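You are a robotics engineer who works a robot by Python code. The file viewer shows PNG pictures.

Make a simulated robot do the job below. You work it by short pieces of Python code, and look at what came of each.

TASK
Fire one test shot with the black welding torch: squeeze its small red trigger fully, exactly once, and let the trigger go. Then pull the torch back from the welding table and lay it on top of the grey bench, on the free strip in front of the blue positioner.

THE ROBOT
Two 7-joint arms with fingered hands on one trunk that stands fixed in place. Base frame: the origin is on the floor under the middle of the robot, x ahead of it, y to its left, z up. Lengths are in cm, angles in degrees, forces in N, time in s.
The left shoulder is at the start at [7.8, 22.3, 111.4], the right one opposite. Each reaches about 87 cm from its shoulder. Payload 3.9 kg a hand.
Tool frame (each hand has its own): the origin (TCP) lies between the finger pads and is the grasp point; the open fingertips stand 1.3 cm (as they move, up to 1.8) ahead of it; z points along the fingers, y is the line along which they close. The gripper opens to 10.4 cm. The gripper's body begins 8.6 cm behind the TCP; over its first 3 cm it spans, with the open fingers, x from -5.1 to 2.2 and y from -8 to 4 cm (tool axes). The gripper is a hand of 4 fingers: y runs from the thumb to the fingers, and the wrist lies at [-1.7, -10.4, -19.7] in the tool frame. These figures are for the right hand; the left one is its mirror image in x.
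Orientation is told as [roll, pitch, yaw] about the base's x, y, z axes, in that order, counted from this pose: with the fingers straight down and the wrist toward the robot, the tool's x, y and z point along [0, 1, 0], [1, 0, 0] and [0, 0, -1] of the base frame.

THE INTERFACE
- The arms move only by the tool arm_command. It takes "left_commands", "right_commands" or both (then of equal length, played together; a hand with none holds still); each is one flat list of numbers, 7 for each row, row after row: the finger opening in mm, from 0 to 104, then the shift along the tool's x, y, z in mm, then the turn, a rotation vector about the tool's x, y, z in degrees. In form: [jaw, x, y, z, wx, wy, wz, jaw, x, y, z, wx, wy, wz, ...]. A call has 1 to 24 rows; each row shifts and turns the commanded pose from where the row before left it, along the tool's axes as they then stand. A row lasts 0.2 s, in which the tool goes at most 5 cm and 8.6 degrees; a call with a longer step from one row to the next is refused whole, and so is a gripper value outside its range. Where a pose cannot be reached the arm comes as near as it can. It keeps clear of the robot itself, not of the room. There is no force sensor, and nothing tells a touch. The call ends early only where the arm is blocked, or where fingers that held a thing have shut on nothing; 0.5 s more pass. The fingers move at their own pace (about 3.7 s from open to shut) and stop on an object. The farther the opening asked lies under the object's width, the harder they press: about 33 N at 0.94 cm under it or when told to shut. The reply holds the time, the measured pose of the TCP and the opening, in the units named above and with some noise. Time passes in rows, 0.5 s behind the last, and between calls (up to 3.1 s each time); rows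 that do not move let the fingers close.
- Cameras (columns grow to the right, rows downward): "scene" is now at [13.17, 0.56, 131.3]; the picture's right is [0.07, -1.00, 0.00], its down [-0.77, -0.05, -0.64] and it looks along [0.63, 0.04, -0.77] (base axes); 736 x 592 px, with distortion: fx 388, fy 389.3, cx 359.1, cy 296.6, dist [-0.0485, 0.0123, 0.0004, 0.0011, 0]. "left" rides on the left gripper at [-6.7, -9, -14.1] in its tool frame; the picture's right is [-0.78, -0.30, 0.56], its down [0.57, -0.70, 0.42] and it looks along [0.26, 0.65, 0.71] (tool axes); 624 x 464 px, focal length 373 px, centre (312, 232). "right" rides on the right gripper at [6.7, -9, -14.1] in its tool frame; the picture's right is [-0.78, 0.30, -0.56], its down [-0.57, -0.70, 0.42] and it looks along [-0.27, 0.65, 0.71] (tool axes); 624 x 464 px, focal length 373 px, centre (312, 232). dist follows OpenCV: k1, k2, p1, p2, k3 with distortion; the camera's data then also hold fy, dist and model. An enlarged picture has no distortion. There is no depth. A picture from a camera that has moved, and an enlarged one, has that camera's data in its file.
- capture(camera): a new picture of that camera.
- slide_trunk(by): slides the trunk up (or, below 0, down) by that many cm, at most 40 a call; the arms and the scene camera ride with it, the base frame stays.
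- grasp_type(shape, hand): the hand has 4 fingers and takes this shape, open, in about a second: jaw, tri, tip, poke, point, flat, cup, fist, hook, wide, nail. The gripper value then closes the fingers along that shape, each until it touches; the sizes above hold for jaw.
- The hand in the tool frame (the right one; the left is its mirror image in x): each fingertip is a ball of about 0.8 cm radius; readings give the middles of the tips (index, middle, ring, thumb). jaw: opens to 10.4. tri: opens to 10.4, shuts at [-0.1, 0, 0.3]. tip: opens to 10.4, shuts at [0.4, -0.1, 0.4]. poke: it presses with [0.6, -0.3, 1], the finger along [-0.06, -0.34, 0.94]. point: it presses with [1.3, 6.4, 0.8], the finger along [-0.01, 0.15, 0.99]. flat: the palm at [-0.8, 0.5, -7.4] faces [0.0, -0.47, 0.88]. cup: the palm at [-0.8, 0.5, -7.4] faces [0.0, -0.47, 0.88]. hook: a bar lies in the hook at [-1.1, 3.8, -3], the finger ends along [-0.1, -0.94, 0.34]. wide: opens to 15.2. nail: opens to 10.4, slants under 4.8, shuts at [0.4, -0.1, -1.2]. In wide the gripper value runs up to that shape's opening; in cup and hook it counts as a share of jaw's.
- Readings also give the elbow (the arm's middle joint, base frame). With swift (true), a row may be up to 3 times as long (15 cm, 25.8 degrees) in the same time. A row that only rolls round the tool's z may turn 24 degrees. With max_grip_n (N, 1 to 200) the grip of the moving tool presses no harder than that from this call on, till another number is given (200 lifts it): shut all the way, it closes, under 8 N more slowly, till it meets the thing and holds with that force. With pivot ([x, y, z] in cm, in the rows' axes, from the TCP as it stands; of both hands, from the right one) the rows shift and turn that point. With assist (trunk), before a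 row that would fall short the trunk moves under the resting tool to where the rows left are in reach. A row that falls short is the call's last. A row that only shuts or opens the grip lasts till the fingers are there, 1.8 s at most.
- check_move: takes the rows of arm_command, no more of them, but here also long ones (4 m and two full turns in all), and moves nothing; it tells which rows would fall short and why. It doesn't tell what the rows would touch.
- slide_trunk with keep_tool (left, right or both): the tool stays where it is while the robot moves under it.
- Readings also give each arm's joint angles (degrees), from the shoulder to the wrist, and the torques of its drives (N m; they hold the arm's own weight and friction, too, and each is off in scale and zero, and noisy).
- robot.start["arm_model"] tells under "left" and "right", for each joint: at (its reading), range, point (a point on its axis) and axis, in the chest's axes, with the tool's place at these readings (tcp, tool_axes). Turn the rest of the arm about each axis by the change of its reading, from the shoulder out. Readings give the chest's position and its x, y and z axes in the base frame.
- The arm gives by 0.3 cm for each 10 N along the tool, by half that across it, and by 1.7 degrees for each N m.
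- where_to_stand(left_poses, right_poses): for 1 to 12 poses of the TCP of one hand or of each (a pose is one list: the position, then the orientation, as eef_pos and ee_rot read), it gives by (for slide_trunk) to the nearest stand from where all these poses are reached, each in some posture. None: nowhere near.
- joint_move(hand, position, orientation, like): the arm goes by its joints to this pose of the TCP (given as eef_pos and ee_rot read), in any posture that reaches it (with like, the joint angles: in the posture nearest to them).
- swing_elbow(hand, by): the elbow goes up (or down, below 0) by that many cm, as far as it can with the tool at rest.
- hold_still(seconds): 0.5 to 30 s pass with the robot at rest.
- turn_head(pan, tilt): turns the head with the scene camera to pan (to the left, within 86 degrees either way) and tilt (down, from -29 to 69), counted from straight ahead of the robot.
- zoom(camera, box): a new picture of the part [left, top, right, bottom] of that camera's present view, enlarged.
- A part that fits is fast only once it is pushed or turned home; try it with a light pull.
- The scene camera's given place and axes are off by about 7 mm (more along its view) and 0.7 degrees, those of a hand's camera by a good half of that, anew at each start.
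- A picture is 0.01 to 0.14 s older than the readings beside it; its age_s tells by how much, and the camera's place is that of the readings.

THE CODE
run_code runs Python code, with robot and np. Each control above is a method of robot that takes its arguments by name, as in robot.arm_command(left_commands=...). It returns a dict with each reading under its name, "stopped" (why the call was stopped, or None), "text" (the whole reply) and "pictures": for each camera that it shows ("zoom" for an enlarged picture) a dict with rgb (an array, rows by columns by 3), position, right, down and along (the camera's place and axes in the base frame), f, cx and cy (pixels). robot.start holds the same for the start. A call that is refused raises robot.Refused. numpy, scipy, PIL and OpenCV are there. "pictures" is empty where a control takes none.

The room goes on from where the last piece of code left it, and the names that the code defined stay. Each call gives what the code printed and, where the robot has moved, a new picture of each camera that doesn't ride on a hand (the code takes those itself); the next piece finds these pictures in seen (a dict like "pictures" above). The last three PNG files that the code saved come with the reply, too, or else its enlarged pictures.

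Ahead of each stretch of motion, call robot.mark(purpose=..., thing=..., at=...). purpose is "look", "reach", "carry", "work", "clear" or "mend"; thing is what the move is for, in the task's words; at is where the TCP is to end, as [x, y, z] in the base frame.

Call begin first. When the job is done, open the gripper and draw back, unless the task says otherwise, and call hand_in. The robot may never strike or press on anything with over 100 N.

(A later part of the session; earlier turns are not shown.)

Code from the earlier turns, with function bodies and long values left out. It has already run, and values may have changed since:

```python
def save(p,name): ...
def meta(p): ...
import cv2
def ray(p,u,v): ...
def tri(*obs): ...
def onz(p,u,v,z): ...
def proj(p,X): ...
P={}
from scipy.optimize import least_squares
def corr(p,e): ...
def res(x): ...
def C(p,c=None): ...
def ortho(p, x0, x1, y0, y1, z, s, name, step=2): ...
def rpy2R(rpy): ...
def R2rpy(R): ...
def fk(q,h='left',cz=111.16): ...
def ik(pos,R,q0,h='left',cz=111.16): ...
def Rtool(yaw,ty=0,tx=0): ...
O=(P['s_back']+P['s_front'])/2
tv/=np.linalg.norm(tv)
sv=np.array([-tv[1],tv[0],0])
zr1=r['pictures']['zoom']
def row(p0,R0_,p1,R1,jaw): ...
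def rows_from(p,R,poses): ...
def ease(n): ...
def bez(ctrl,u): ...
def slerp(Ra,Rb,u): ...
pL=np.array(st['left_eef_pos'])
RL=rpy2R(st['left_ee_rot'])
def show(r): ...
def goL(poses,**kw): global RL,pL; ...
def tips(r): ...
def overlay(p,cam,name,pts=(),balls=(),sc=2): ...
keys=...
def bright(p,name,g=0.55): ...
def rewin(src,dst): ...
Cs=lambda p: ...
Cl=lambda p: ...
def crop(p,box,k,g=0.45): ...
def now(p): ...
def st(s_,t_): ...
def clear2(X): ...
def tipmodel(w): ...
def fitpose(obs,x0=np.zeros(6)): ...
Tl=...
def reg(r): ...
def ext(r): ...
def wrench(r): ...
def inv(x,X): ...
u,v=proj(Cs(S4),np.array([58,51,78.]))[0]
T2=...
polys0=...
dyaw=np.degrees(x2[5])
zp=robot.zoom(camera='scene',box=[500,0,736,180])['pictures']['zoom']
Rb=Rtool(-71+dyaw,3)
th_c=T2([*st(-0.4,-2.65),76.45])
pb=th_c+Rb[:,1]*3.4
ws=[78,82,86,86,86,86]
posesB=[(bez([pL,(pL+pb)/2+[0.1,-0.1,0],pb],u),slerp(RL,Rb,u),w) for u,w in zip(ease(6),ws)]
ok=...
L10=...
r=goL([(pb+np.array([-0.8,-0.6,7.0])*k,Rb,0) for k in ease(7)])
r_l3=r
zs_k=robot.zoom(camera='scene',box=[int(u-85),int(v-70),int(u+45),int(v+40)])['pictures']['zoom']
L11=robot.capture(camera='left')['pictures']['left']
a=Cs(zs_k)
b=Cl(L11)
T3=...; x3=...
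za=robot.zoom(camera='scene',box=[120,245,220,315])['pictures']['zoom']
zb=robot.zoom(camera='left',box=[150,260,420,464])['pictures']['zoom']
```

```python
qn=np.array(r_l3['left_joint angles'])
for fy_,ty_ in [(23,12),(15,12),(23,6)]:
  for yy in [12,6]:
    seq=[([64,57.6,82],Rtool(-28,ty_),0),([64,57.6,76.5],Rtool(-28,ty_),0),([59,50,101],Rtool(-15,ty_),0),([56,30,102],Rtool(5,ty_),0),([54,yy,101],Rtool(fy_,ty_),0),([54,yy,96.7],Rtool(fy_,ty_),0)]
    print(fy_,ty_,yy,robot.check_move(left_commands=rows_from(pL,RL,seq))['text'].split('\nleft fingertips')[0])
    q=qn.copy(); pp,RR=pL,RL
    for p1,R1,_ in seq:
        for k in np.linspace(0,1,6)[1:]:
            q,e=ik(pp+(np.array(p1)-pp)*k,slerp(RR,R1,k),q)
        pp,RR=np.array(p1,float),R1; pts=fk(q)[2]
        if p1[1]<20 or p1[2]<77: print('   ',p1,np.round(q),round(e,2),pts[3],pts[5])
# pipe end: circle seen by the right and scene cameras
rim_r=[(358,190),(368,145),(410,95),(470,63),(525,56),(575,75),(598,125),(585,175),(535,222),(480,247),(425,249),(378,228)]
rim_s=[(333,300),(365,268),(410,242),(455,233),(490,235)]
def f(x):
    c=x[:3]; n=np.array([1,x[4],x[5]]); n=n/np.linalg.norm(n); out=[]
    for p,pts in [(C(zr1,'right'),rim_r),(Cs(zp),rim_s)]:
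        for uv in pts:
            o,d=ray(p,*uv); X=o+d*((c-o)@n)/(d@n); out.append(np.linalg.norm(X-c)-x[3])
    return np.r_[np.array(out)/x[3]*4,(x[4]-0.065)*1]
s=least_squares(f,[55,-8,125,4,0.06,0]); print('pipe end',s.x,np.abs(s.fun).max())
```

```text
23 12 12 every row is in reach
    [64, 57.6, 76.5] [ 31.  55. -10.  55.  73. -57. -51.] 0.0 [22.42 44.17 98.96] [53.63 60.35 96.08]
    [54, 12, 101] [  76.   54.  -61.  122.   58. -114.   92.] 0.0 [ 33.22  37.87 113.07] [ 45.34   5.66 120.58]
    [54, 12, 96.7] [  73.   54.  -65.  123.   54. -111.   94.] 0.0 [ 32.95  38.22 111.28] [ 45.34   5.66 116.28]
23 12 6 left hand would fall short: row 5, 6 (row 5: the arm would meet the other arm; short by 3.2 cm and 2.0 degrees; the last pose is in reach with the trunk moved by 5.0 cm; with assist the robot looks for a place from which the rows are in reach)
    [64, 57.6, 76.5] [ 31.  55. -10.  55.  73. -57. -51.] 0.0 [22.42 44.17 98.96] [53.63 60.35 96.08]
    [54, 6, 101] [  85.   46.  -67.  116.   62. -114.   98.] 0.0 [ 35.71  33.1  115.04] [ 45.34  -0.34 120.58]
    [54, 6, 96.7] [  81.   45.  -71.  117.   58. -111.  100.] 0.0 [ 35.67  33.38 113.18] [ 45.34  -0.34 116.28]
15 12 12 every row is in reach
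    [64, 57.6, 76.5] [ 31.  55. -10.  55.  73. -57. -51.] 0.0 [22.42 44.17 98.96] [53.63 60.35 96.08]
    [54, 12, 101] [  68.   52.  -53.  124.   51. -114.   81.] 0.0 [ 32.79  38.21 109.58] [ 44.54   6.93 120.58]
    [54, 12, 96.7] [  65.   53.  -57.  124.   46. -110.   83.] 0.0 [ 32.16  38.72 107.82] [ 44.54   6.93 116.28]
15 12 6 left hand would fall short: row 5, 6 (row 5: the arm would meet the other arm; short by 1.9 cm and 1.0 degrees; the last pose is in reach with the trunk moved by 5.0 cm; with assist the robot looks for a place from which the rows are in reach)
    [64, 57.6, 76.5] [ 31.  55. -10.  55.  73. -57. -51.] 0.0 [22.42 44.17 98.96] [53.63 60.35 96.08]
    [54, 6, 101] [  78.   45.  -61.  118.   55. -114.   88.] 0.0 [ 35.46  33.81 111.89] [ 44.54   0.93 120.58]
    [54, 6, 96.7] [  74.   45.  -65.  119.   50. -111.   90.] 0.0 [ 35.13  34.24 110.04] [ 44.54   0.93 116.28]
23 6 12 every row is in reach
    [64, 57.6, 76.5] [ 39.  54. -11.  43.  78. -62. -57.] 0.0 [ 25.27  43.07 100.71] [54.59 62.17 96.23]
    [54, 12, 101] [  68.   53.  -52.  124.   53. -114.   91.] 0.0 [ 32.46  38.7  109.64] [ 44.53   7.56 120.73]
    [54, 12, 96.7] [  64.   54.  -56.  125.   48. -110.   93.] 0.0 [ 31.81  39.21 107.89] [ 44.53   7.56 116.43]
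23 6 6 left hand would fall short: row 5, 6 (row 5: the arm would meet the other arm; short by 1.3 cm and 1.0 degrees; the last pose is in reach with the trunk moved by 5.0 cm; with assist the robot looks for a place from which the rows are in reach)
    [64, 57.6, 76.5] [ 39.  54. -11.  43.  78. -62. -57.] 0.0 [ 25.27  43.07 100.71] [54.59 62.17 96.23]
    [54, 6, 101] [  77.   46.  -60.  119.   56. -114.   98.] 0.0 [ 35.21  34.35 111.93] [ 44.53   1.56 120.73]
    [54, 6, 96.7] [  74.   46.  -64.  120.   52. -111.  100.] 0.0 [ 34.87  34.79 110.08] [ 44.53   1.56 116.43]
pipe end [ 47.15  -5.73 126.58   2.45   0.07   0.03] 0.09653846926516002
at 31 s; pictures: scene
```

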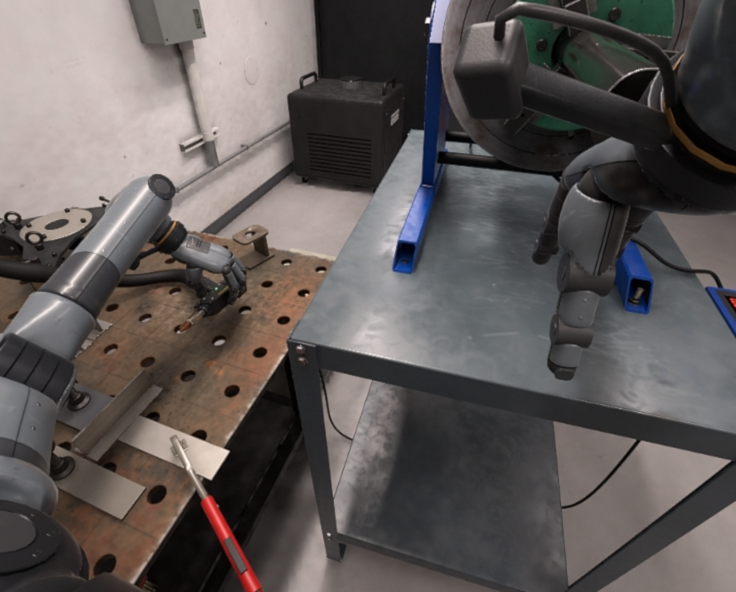

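```python
robot.mark(purpose='mend',thing='black welding torch',at=[64,57.8,76.5])
p0=pL.copy(); p1=np.array([59.0,49.7,76.85]); R1=Rtool(-64,14)
r=goL([(p0+(p1-p0)*k,slerp(Rb,R1,k),0) for k in ease(8)]+[(p1,R1,74)]); show(r); r_dn2=r
zs_l=robot.zoom(camera='scene',box=[int(u-60),int(v-50),int(u+60),int(v+60)])['pictures']['zoom']; bright(zs_l,'a.png',0.7)
L12=robot.capture(camera='left')['pictures']['left']; crop(L12,(0,0,624,464),2,0.6).save('b.png')
```

```text
t 34.9 stopped None
  left_eef_pos [58.99, 49.96, 76.88]
  left_ee_rot [13.9, -0.1, -63.9]
  left_gripper_width 7.25
  left_fingertips [[-1.1, 4.36, 0.51], [1.15, 4.51, 0.4], [3.27, 4.48, 0.0], [-0.05, -4.63, 0.33]]
  left_joint angles [21.2, 57.6, -5.2, 70.5, 88.8, -72.4, -79.6]
  left_joint torques [12.19, 12.6, 6.89, 5.22, -0.06, 0.39, -0.03]
  left_elbow [18.78, 45.82, 98.21]
  right_eef_pos [37.03, -3.45, 116.0]
  chest position [-0.01, 0.01, 111.28]
  tips base [[60.06, 45.63, 76.13], [62.06, 46.44, 76.78], [63.81, 47.33, 77.67], [56.98, 54.13, 76.54]]
["left joints allow a turn about the tool's z of: [110.0, -250.0]"]
at 35 s; pictures: scene, a.png, b.png
```

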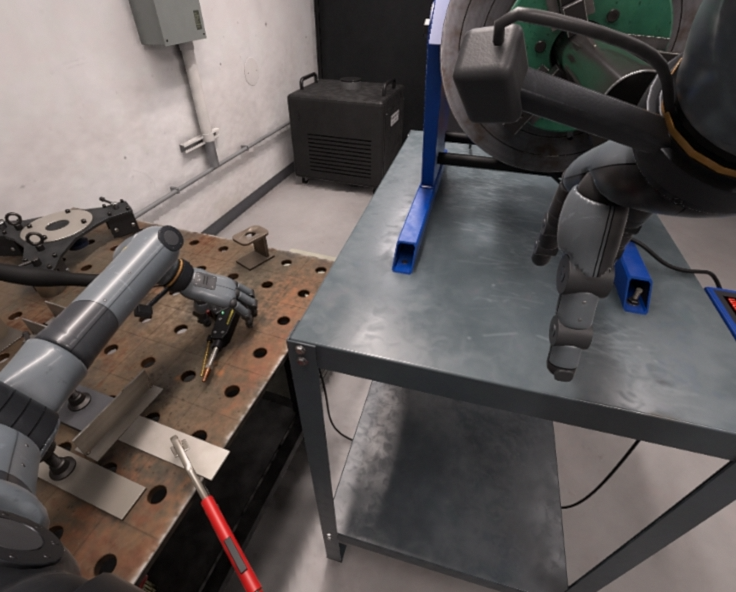

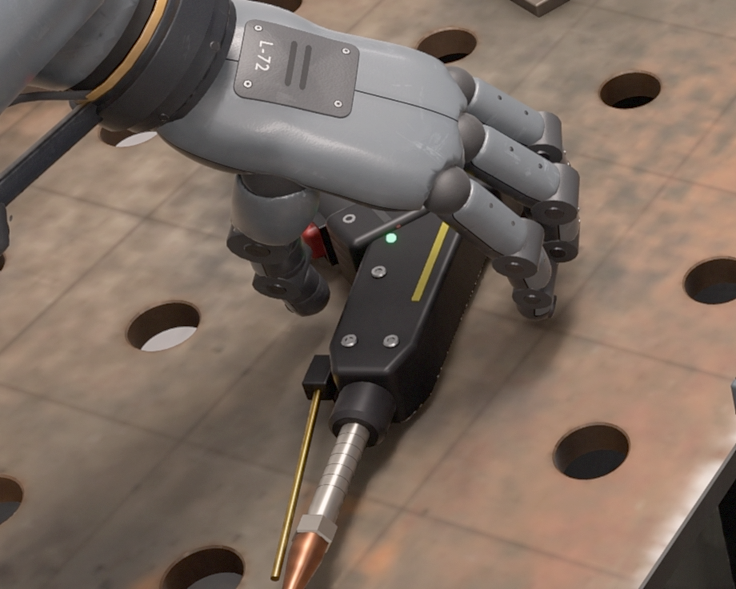

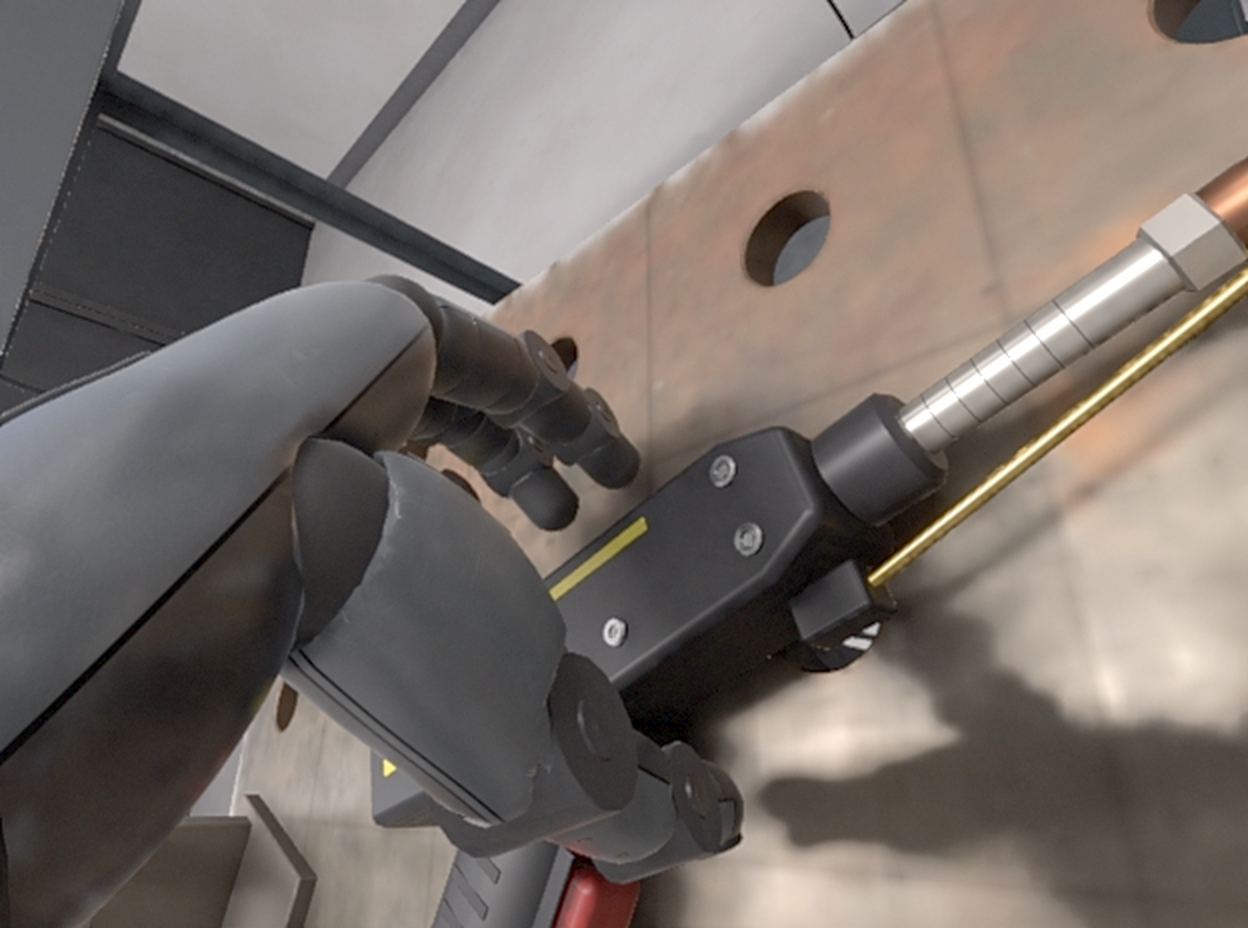

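```python
a=Cs(zs_l); b=Cl(L12)
x4,T4=fitpose([(a,'led',391.5,238),(a,'s3',378.5,272),(a,'s4',391,341),(a,'s5',348.5,341),(a,'s_front',348.5,218),(a,'wire',274.5,578),(b,'s3',307.5,316),(b,'s4',361,235.5),(b,'s5',374,269.5)])
dyaw=np.degrees(x4[5])
polys0['handle']=np.array([st(1,-1.75),st(13,-1.75),st(13,1.75),st(1,1.75)])
polys={k:np.array([T4([*p,77.2])[:2] for p in v]) for k,v in polys0.items()}
tops={'block':78.35,'body':78.05,'junc':78.2,'trig':77.3,'handle':77.6}
def W(s_,t_,z): X=T4([*st(s_,t_),77.2]); X[2]=z; return X
def handpts(w):
    h=w/20+0.8; ln=np.radians((4.7-h)*11); out=[]
    for (x,sg,z) in [(-1,1,.45),(1.1,1,.4),(3.25,1,-.05),(0,-1,.33)]:
        out.append([[x,sg*(h+l*np.sin(ln)),z-l*np.cos(ln)] for l in [0,.8,1.7,2.6,3.5]])
    return np.array(out)
def clear3(p,R,w):
    res=[]
    for F_ in handpts(w)@R.T+p:
        best={}
        for X in F_:
            for k,vv in polys.items():
                d=max(0,-cv2.pointPolygonTest((vv*100).astype(np.float32),(float(X[0]*100),float(X[1]*100)),True)/100)
                best[k]=min(best.get(k,99),round(float(np.hypot(d,max(0,X[2]-tops[k])))-0.85,1))
        res.append({k:v for k,v in best.items() if v<1.2})
    return res
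Rh=Rtool(-33.9+dyaw+2,12)
phov=W(6.9,-0.1,80.6); ph=W(6.1,0,76.5)
p0=pL.copy(); Ra=RL.copy()
ks=ease(11)
posesH=[(bez([p0,p0+[0,0,7.5],phov+[-1,-2,2],phov],k),slerp(Ra,Rh,np.clip((k-0.1)/0.9,0,1)),w) for k,w in zip(ks,[74,74,74,74,70,66,62,58,54,50,50])]
ok=True
for p,R,w in posesH:
    c=clear3(p,R,w); print(p,w,c); ok&=all(v>=0.3 for d in c for v in d.values())
print('descent')
for p,w in [(W(6.9,-0.1,78.5),50),(W(6.8,-0.1,77.2),50),(W(6.5,-0.05,76.6),46),(ph,40),(ph,33)]: print(p,w,clear3(p,Rh,w))
if ok:
    r=goL(posesH); show(r); r_h2=r
    zs_m=robot.zoom(camera='scene',box=[int(u-65),int(v-75),int(u+55),int(v+30)])['pictures']['zoom']; bright(zs_m,'a.png',0.7)
    L13=robot.capture(camera='left')['pictures']['left']; q=dict(L13); q['rgb']=(255*(L13['rgb']/255.)**0.6).astype(np.uint8); overlay(q,'left','b.png',[T4(P[k]) for k in keys],tips(r))
```

```text
rms 0.012 rotvec [ 0.09 -0.22  6.53] up [-0. -0.  1.]
   tip [44.   45.02 76.44]
   led [59.8  51.37 78.09]
   hend [66.71 63.91 76.61]
   rear [68.4  52.21 74.75]
   com [61.02 52.47 76.57]
   trig [60.04 56.83 76.57]
[59.01 49.71 77.36] 74 [{}, {}, {}, {'junc': 1.1}]
[59.09 49.86 78.61] 74 [{}, {}, {}, {'junc': 1.1}]
[59.37 50.37 80.09] 74 [{}, {}, {}, {}]
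[59.92 51.37 81.35] 74 [{}, {}, {}, {}]
[60.73 52.83 82.12] 70 [{}, {}, {}, {}]
[61.67 54.55 82.33] 66 [{}, {}, {}, {}]
[62.58 56.23 82.09] 62 [{}, {}, {}, {}]
[63.31 57.6  81.62] 58 [{}, {}, {}, {}]
[63.8  58.52 81.11] 54 [{}, {}, {}, {}]
[64.05 59.01 80.74] 50 [{}, {}, {}, {}]
[64.13 59.16 80.6 ] 50 [{}, {}, {}, {}]
descent
[64.13 59.16 78.5 ] 50 [{'handle': 0.7}, {'handle': 0.7}, {}, {'handle': 0.9}]
[64.08 59.07 77.2 ] 50 [{'block': 0.8, 'handle': 0.6}, {'handle': 0.6}, {'handle': 0.5}, {'handle': 0.8}]
[63.99 58.78 76.6 ] 46 [{'block': 0.5, 'handle': 0.5}, {'handle': 0.4}, {'handle': 0.3}, {'trig': 1.1, 'handle': 0.6}]
[63.85 58.4  76.5 ] 40 [{'block': 0.2, 'handle': 0.2}, {'handle': 0.2}, {'handle': 0.1}, {'trig': 0.7, 'handle': 0.2}]
[63.85 58.4  76.5 ] 33 [{'block': 0.2, 'handle': -0.1}, {'handle': -0.2}, {'handle': -0.3}, {'trig': 0.6, 'handle': -0.1}]
t 37.5 stopped None
  left_eef_pos [64.19, 59.24, 80.6]
  left_ee_rot [11.9, 0.0, -25.4]
  left_gripper_width 4.93
  left_fingertips [[-1.0, 3.23, 0.39], [1.16, 3.32, 0.33], [3.25, 3.28, 0.06], [-0.02, -3.33, 0.28]]
  left_joint angles [32.6, 57.9, -9.1, 56.2, 72.7, -60.4, -47.7]
  left_joint torques [13.09, 13.41, 5.84, 5.88, -0.44, 0.65, -0.01]
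  left_elbow [22.35, 44.99, 100.98]
  right_eef_pos [37.03, -3.44, 116.01]
  chest position [-0.01, 0.02, 111.28]
  tips base [[66.72, 57.04, 80.01], [67.71, 58.9, 80.52], [68.52, 60.72, 81.21], [61.2, 60.7, 80.32]]
["left joints allow a turn about the tool's z of: [10.0, -140.0]"]
at 38 s; pictures: scene, a.png, b.png
```

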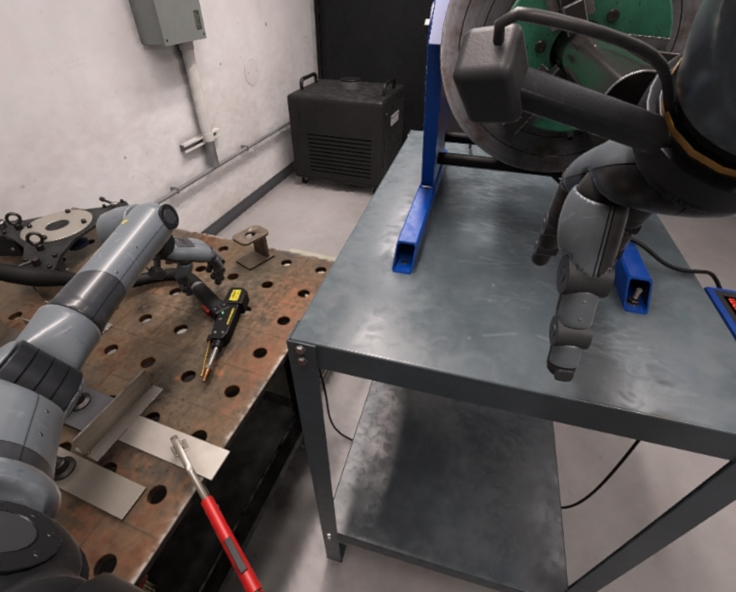

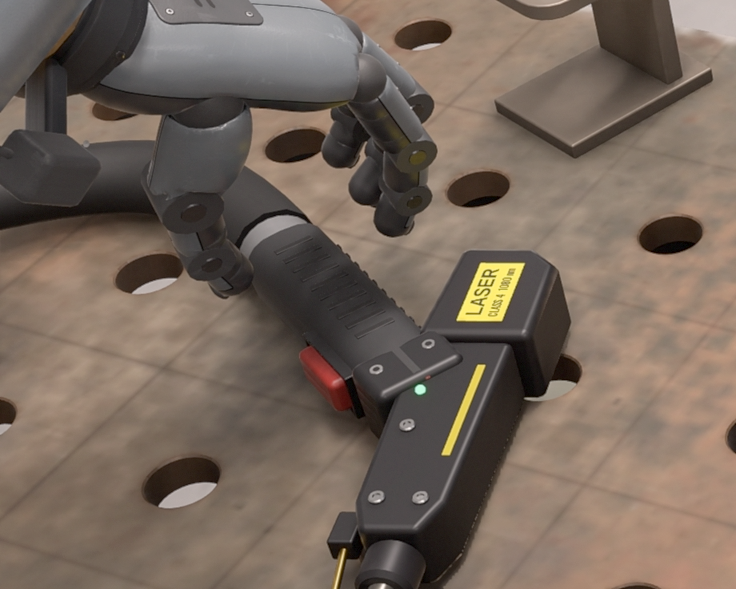

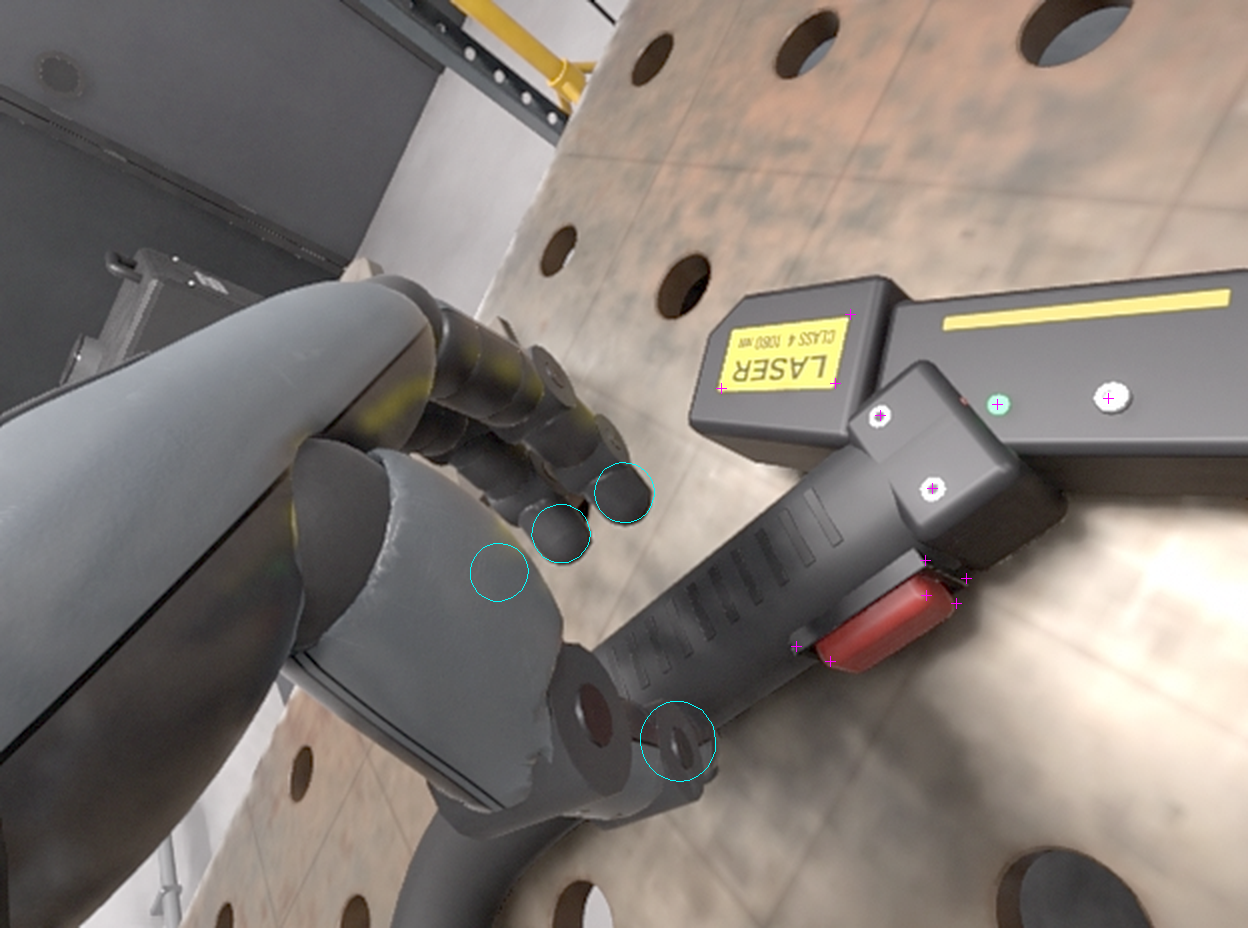

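```python
off=np.array([-0.04,-0.05,0])
ph=W(6.15,0,76.5)+off
seq=[(W(6.9,-0.1,80.2),50),(W(6.9,-0.1,79.3),50),(W(6.9,-0.1,78.2),50),(W(6.8,-0.1,77.2),50),(W(6.6,-0.05,76.7),46),(W(6.3,0,76.52),41)]
r=goL([(p+off,Rh,w) for p,w in seq]+[(ph,Rh,38),(ph,Rh,0),(ph,Rh,0)]); show(r); r_g3=r
zs_n=robot.zoom(camera='scene',box=[int(u-65),int(v-65),int(u+55),int(v+40)])['pictures']['zoom']; bright(zs_n,'a.png',0.7)
L14=robot.capture(camera='left')['pictures']['left']; q=dict(L14); q['rgb']=(255*(L14['rgb']/255.)**0.6).astype(np.uint8); overlay(q,'left','b.png',[T4(P[k]) for k in keys],tips(r))
def stz(x,X): Y=inv(x,X); return np.stack([(Y-O)@sv,(Y-O)@tv,Y[:,2]-76.45],1)
print(stz(x4,tips(r)))
```

```text
t 40.5 stopped None
  left_eef_pos [63.74, 58.45, 76.49]
  left_ee_rot [12.0, 0.1, -25.7]
  left_gripper_width 2.75
  left_fingertips [[-0.89, 2.03, 0.23], [1.1, 2.28, 0.46], [3.11, 2.28, 0.02], [-0.01, -2.44, 0.23]]
  left_joint angles [30.0, 55.2, -9.4, 55.6, 72.0, -56.7, -49.0]
  left_joint torques [13.91, 12.7, 5.89, 5.99, -0.16, 0.59, 0.01]
  left_elbow [22.27, 44.4, 98.95]
  right_eef_pos [37.02, -3.43, 116.01]
  chest position [-0.02, 0.03, 111.28]
  tips base [[65.21, 56.83, 76.08], [66.3, 58.52, 76.26], [67.12, 60.21, 77.11], [61.56, 59.54, 76.27]]
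["left joints allow a turn about the tool's z of: [10.0, -140.0]"]
[[ 5.33  1.93 -0.52]
 [ 7.33  2.12 -0.34]
 [ 9.21  2.07  0.51]
 [ 6.05 -2.56 -0.32]]
at 41 s; pictures: scene, a.png, b.png
```

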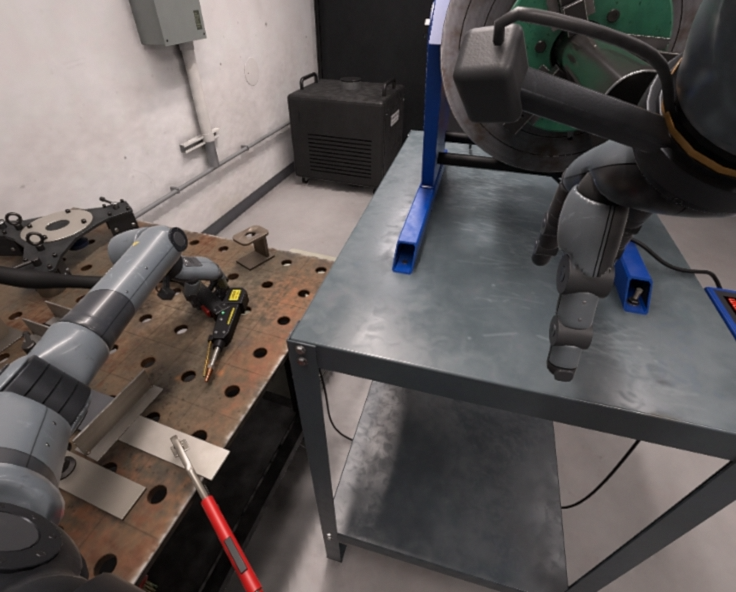

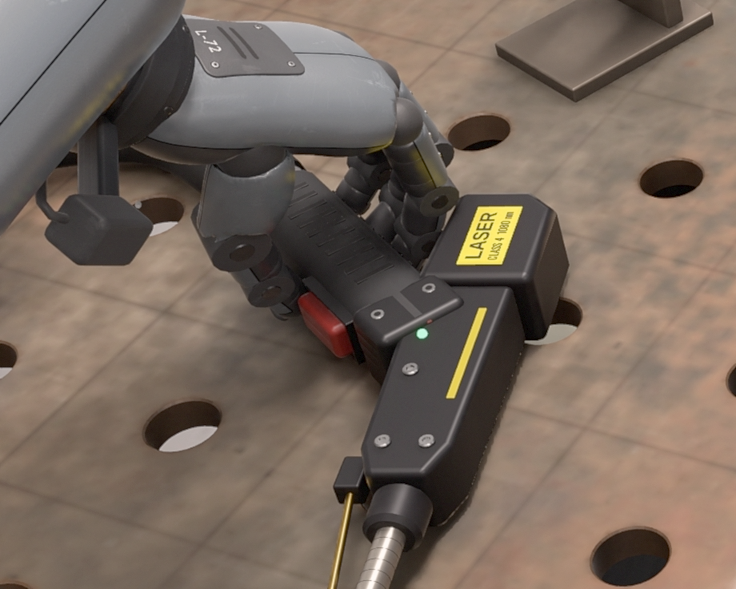

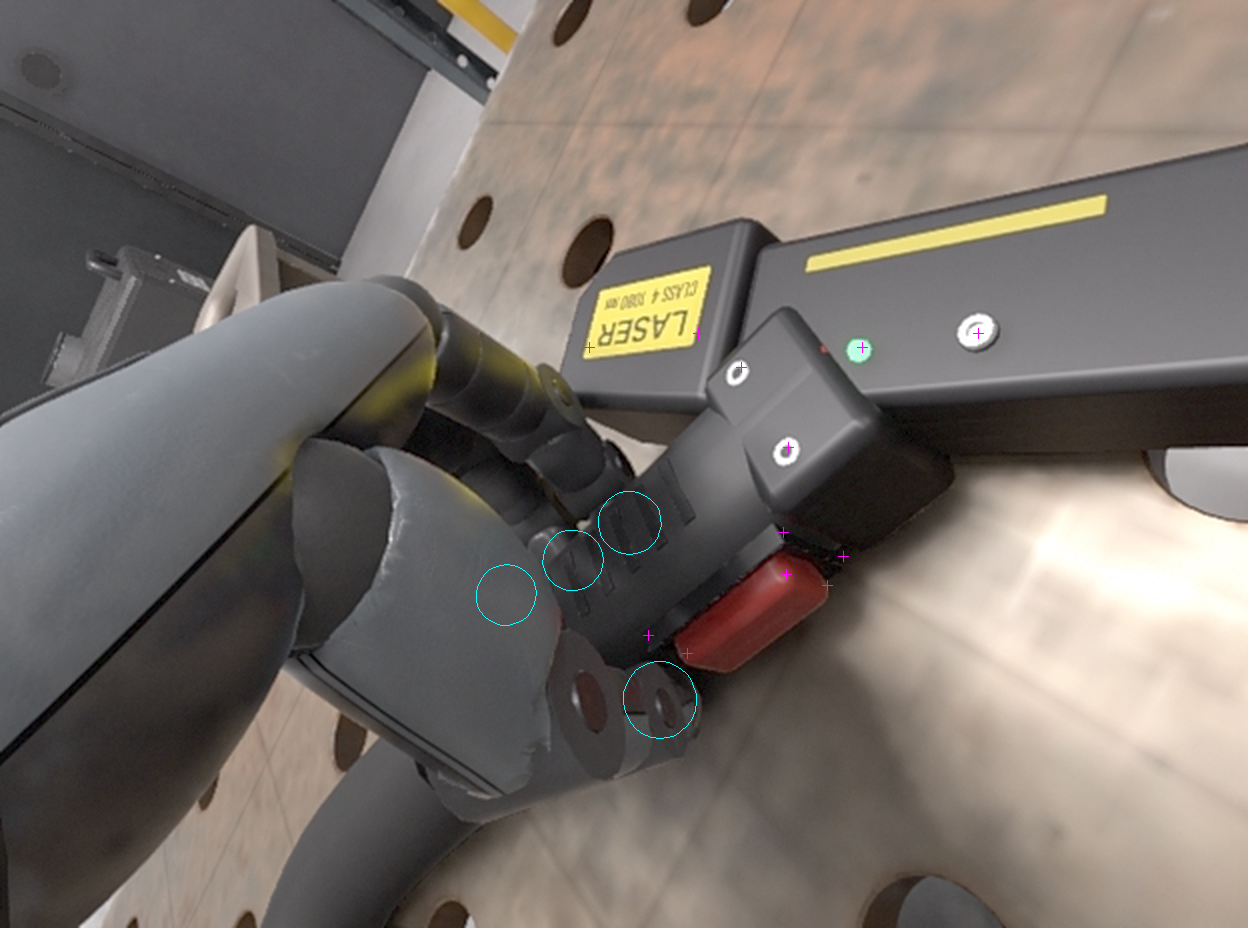

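```python
robot.mark(purpose='carry',thing='black welding torch',at=[54,10,96.7])
r=goL([(ph+np.array([-0.7,-0.8,6.0])*k,Rh,0) for k in ease(7)]); show(r); r_l4=r
zs_o=robot.zoom(camera='scene',box=[int(u-90),int(v-75),int(u+55),int(v+55)])['pictures']['zoom']; bright(zs_o,'a.png',0.7)
L15=robot.capture(camera='left')['pictures']['left']; bright({'rgb':np.hstack([L14['rgb'],L15['rgb']])},'b.png',0.7)
wrench(r); print(ext(r))
```

```text
t 43.1 stopped None
  left_eef_pos [63.06, 57.57, 82.61]
  left_ee_rot [12.0, 0.0, -25.5]
  left_gripper_width 2.5
  left_fingertips [[-0.92, 2.27, 0.45], [1.1, 2.28, 0.46], [3.06, 2.16, -0.02], [-0.02, -2.27, 0.29]]
  left_joint angles [26.5, 61.4, -7.8, 67.5, 73.1, -61.2, -40.5]
  left_joint torques [16.97, 16.92, 10.36, 7.28, -0.48, 1.38, 0.14]
  left_elbow [19.96, 46.51, 100.29]
  right_eef_pos [37.06, -3.28, 116.05]
  chest position [0.23, 0.16, 111.18]
  tips base [[64.76, 55.86, 81.98], [65.62, 57.65, 82.39], [66.3, 59.34, 83.27], [61.03, 58.58, 82.32]]
["left joints allow a turn about the tool's z of: [30.0, -150.0]"]
wrench [-0.31 -0.1   9.06 -0.2   0.06 -0.01] sd [0.91 0.59 0.8  0.13 0.21 0.08] load at [62.37 55.36]
[4.11 3.42 3.5  2.18 0.01 0.74 0.15]
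at 43 s; pictures: scene, a.png, b.png
```

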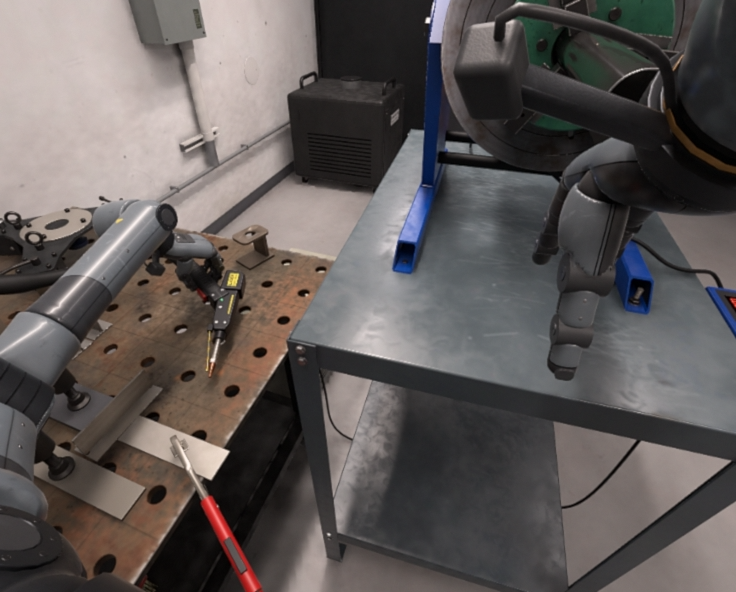

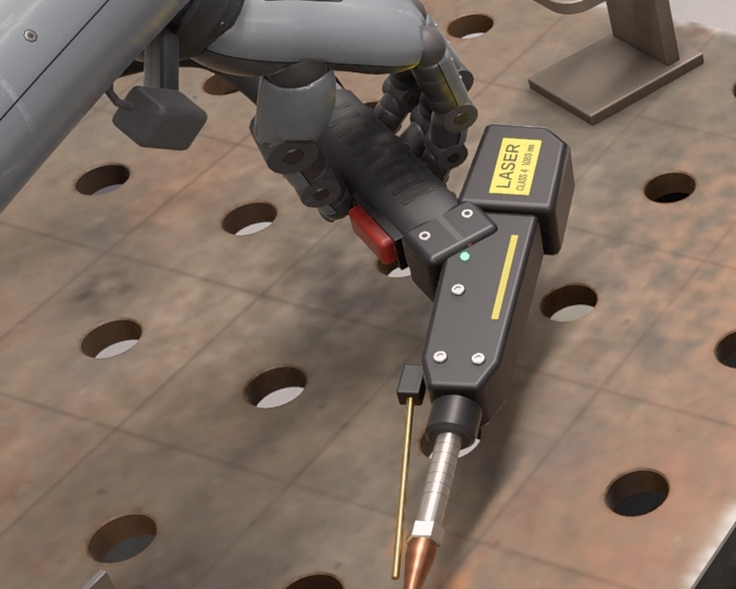

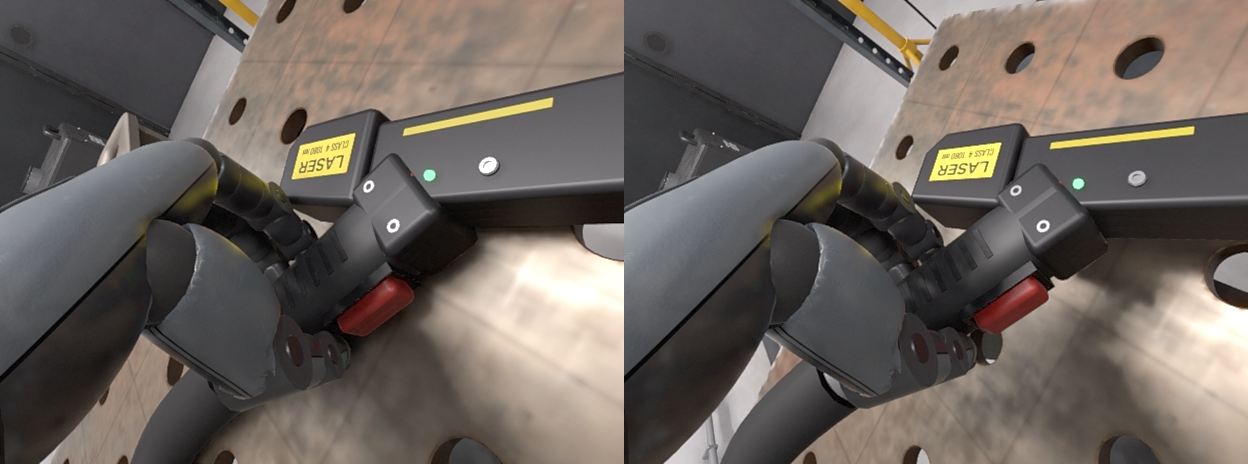

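```python
zs_p=robot.zoom(camera='scene',box=[170,320,260,395])['pictures']['zoom']; bright(zs_p,'a.png',0.9)
L16=robot.capture(camera='left')['pictures']['left']; bright({'rgb':np.hstack([L15['rgb'],L16['rgb']])},'b.png',0.7)
a=Cs(zs_o); b=Cl(L15)
x5,T5=fitpose([(a,'led',464.5,256.5),(a,'s3',458,289.5),(a,'s4',478,359),(a,'s5',440,356.5),(a,'s_front',424.5,235.5),(a,'s_back',467,213),(a,'wire',394.5,577),(b,'s3',1136.5-624,178),(b,'led',1078-624,183.5),(b,'s_front',1043-624,225.5),(b,'s_back',1016-624,190.5)])
print(stz(x5,tips(r_l4))); print('load',stz(x5,np.array([[62.37,55.36,82]])))
print('wire',T5(P['wire']),'body front bottom',T5([53.2,49.3,74.9]))
```

```text
rms 0.031 rotvec [10.38 -5.26 10.38] up [-0.07 -0.19  0.98]
   tip [44.28 43.3  78.14]
   led [59.41 50.18 82.22]
   hend [65.45 63.16 83.6 ]
   rear [68.14 52.14 79.81]
   com [60.65 51.61 81.03]
   trig [59.35 55.83 81.74]
[[ 5.15  2.29 -0.17]
 [ 7.17  2.37 -0.17]
 [ 9.13  2.3   0.33]
 [ 6.2  -2.22 -0.07]]
load [[3.77 0.3  0.12]]
wire [45.1 44.4 78.5] body front bottom [52.88 48.12 78.19]
at 43 s; pictures: a.png, b.png
```

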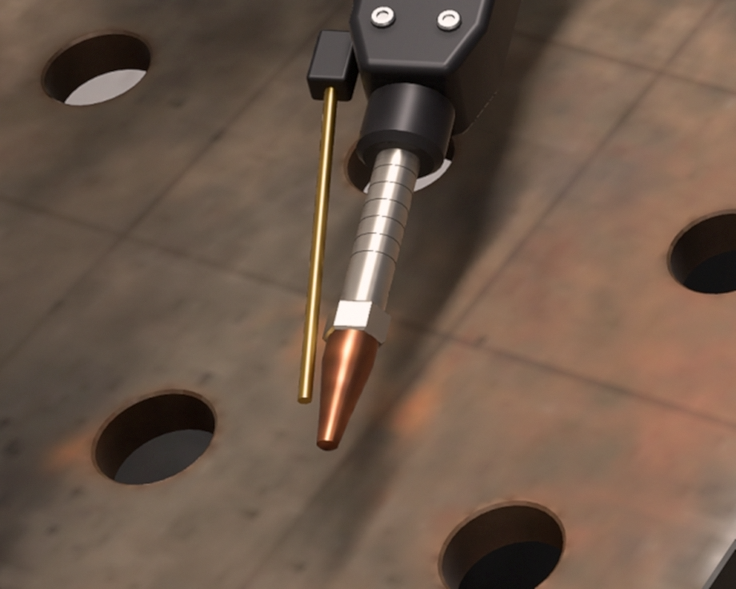

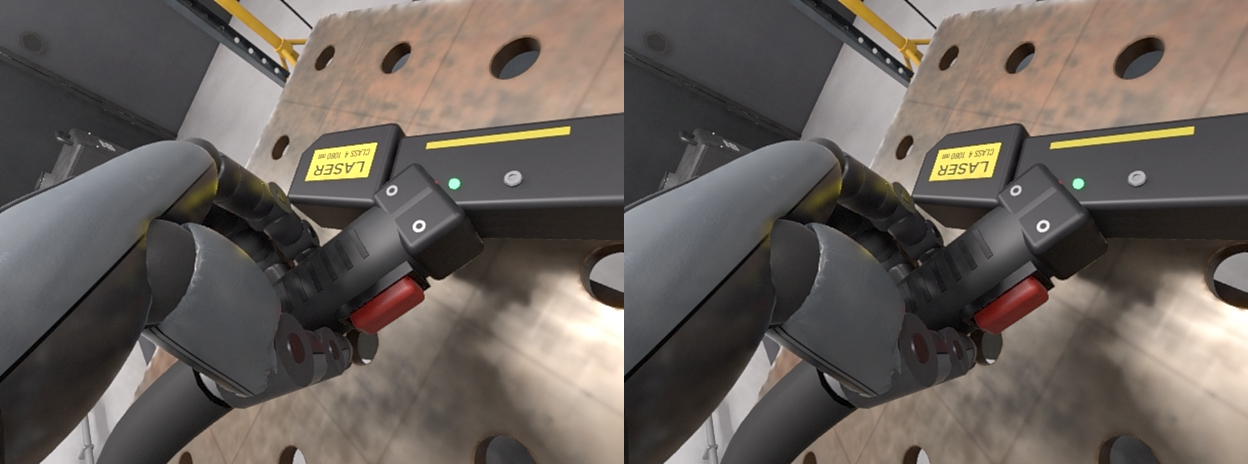

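```python
yaw_h=-33.9+dyaw+2
p0=pL.copy(); p1=np.array([59.5,50.5,103.5]); R1=Rtool(yaw_h+12,12)
ks=ease(17)
posesC=[(bez([p0,p0+[-1,-1.5,13],p1],k),slerp(Rh,R1,k*k),0) for k in ks]
pR=np.array(r['right_eef_pos']); RR=rpy2R(r['right_ee_rot'])
posesR=[(pR+np.array([-1,-17,0])*k,RR,104) for k in ks]
lc=rows_from(pL,RL,posesC); rc=rows_from(pR,RR,posesR)
chk=robot.check_move(left_commands=lc,right_commands=rc)['text']; print(chk)
if chk.startswith('every row'):
    r=goL(posesC,right_commands=rc); show(r); r_c=r
    L17=robot.capture(camera='left')['pictures']['left']; bright({'rgb':np.hstack([L15['rgb'],L17['rgb']])},'b.png',0.7)
    zs_q=robot.zoom(camera='scene',box=[60,110,270,290])['pictures']['zoom']; bright(zs_q,'a.png',0.7)
    wrench(r); print(ext(r), r['right_joint angles'], r['right_elbow'])
```

```text
every row is in reach
left fingertips at the last pose, as now bent (base frame): [[61.5, 49.3, 103.0], [61.9, 51.2, 103.4], [62.2, 53.1, 104.2], [57.3, 51.1, 103.3]]
right fingertips at the last pose, as now bent (base frame): [[41.8, -19.3, 115.8], [41.9, -21.6, 115.7], [41.8, -24.0, 116.1], [29.9, -20.4, 116.0]]
t 47.8 stopped None
  left_eef_pos [59.72, 50.5, 103.46]
  left_ee_rot [11.9, 0.1, -13.7]
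  left_gripper_width 2.49
  left_fingertips [[-0.92, 2.27, 0.45], [1.1, 2.28, 0.46], [3.09, 2.22, 0.01], [0.13, -2.23, 0.27]]
  left_joint angles [27.2, 75.5, 0.5, 95.5, 70.0, -80.1, -4.8]
  left_joint torques [15.17, 14.57, 12.19, 4.14, -1.42, 1.4, 0.14]
  left_elbow [17.48, 49.19, 107.25]
  right_eef_pos [35.84, -20.53, 116.16]
  chest position [0.2, 0.08, 111.11]
  tips base [[61.73, 49.18, 102.83], [62.21, 51.1, 103.23], [62.59, 52.91, 104.08], [57.6, 51.21, 103.23]]
["left joints allow a turn about the tool's z of: [80.0, -180.0]", "right joints allow a turn about the tool's z of: [30.0, -20.0]"]
wrench [-0.31  0.11  8.66 -0.15  0.13  0.05] sd [0.97 0.59 0.98 0.12 0.26 0.07] load at [58.21 48.77]
[ 3.58  2.42  3.96  1.12 -0.59  0.72  0.15] [82.7, 115.6, -35.6, 129.5, -68.3, 85.4, -135.3] [6.66, -48.65, 124.16]
at 48 s; pictures: scene, b.png, a.png
```

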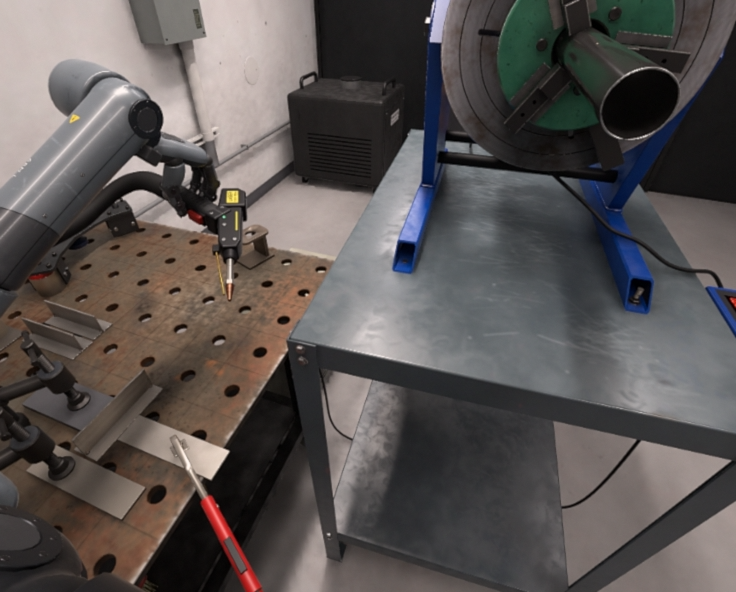

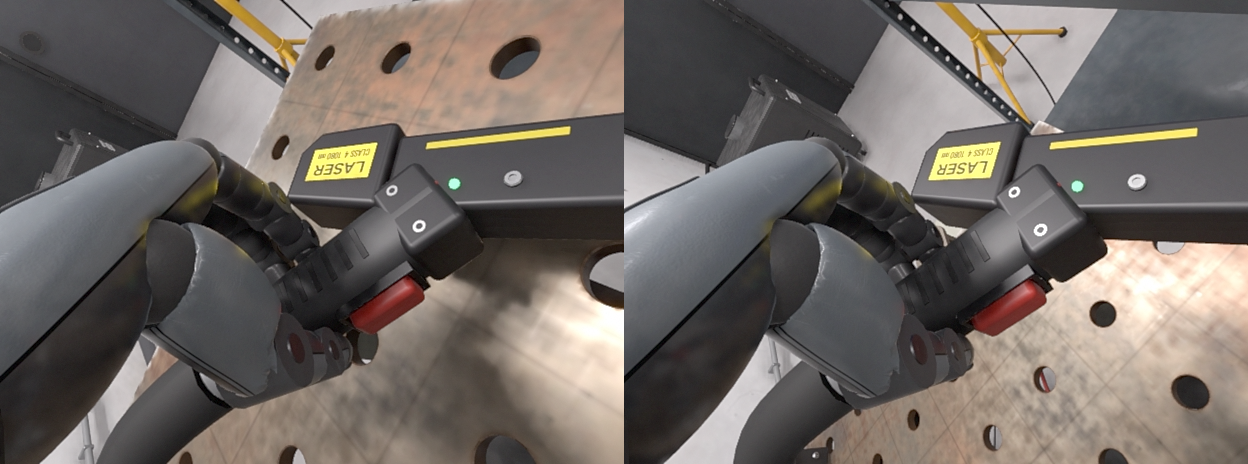

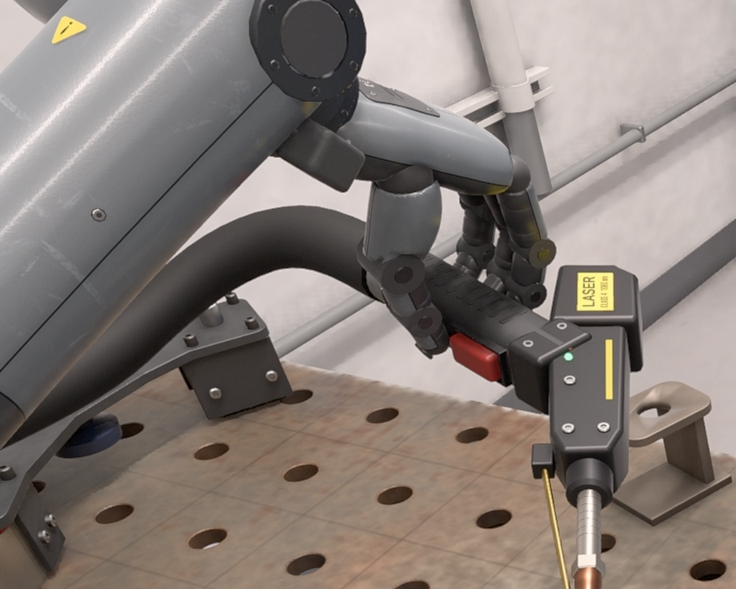

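```python
S5=seen['scene']
a=Cs(zs_q); b=Cl(L17)
x6,T6=fitpose([(a,'led',568,356),(a,'s3',569.5,380),(a,'s4',603.5,427),(a,'s5',568.5,428),(a,'s_front',528,343),(a,'s_back',561,325.5),(Cs(S5),'tip',229.5,299),(b,'s3',1136-624,181.5),(b,'led',1077-624,187),(b,'s_front',1040.5-624,230),(b,'s_back',1014-624,192)],x5)
print(stz(x6,tips(r_c)))
p,R,pts,axs=fk(np.array(r_c['left_joint angles']))
for l in [0,4,6,8,10,12]: X=pts[5]+axs[6]*l; print(l,proj(Cs(S5),X),np.linalg.norm(X-S5['position']),(X-S5['position'])@S5['along'])
zp2=robot.zoom(camera='scene',box=[520,0,720,170])['pictures']['zoom']; bright(zp2,'a.png',0.7)
R1c=robot.capture(camera='right')['pictures']['right']; bright(R1c,'b.png',0.7)
ortho(Cs(S5),38,80,-30,32,94.7,16,'o3.png',5)
```

```text
rms 0.041 rotvec [ 9.96 -2.71 20.97] up [-0.01 -0.18  0.98]
   tip [43.74 32.91 99.93]
   led [ 57.42  42.55 103.48]
   hend [ 60.97  56.46 104.49]
   rear [ 65.57  46.05 100.8 ]
   com [ 58.33  44.16 102.23]
   trig [ 56.29  48.09 102.91]
[[ 5.2   2.41 -0.36]
 [ 7.22  2.44 -0.31]
 [ 9.19  2.38  0.2 ]
 [ 6.29 -2.09 -0.26]]
0 [[90.14 92.77]] 59.597435315897535 43.66696956661662
4 [[59.73 67.43]] 57.67809686061574 39.841550992510726
6 [[42.38 52.98]] 56.79979875032623 37.92884170545776
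8 [[23.27 37.07]] 55.97920523455609 36.01613241840482
10 [[ 2.04 19.39]] 55.21888897204962 34.103423131351846
12 [[-21.82  -0.46]] 54.521371772200794 32.1907138442989
at 48 s; pictures: a.png, b.png, o3.png
```

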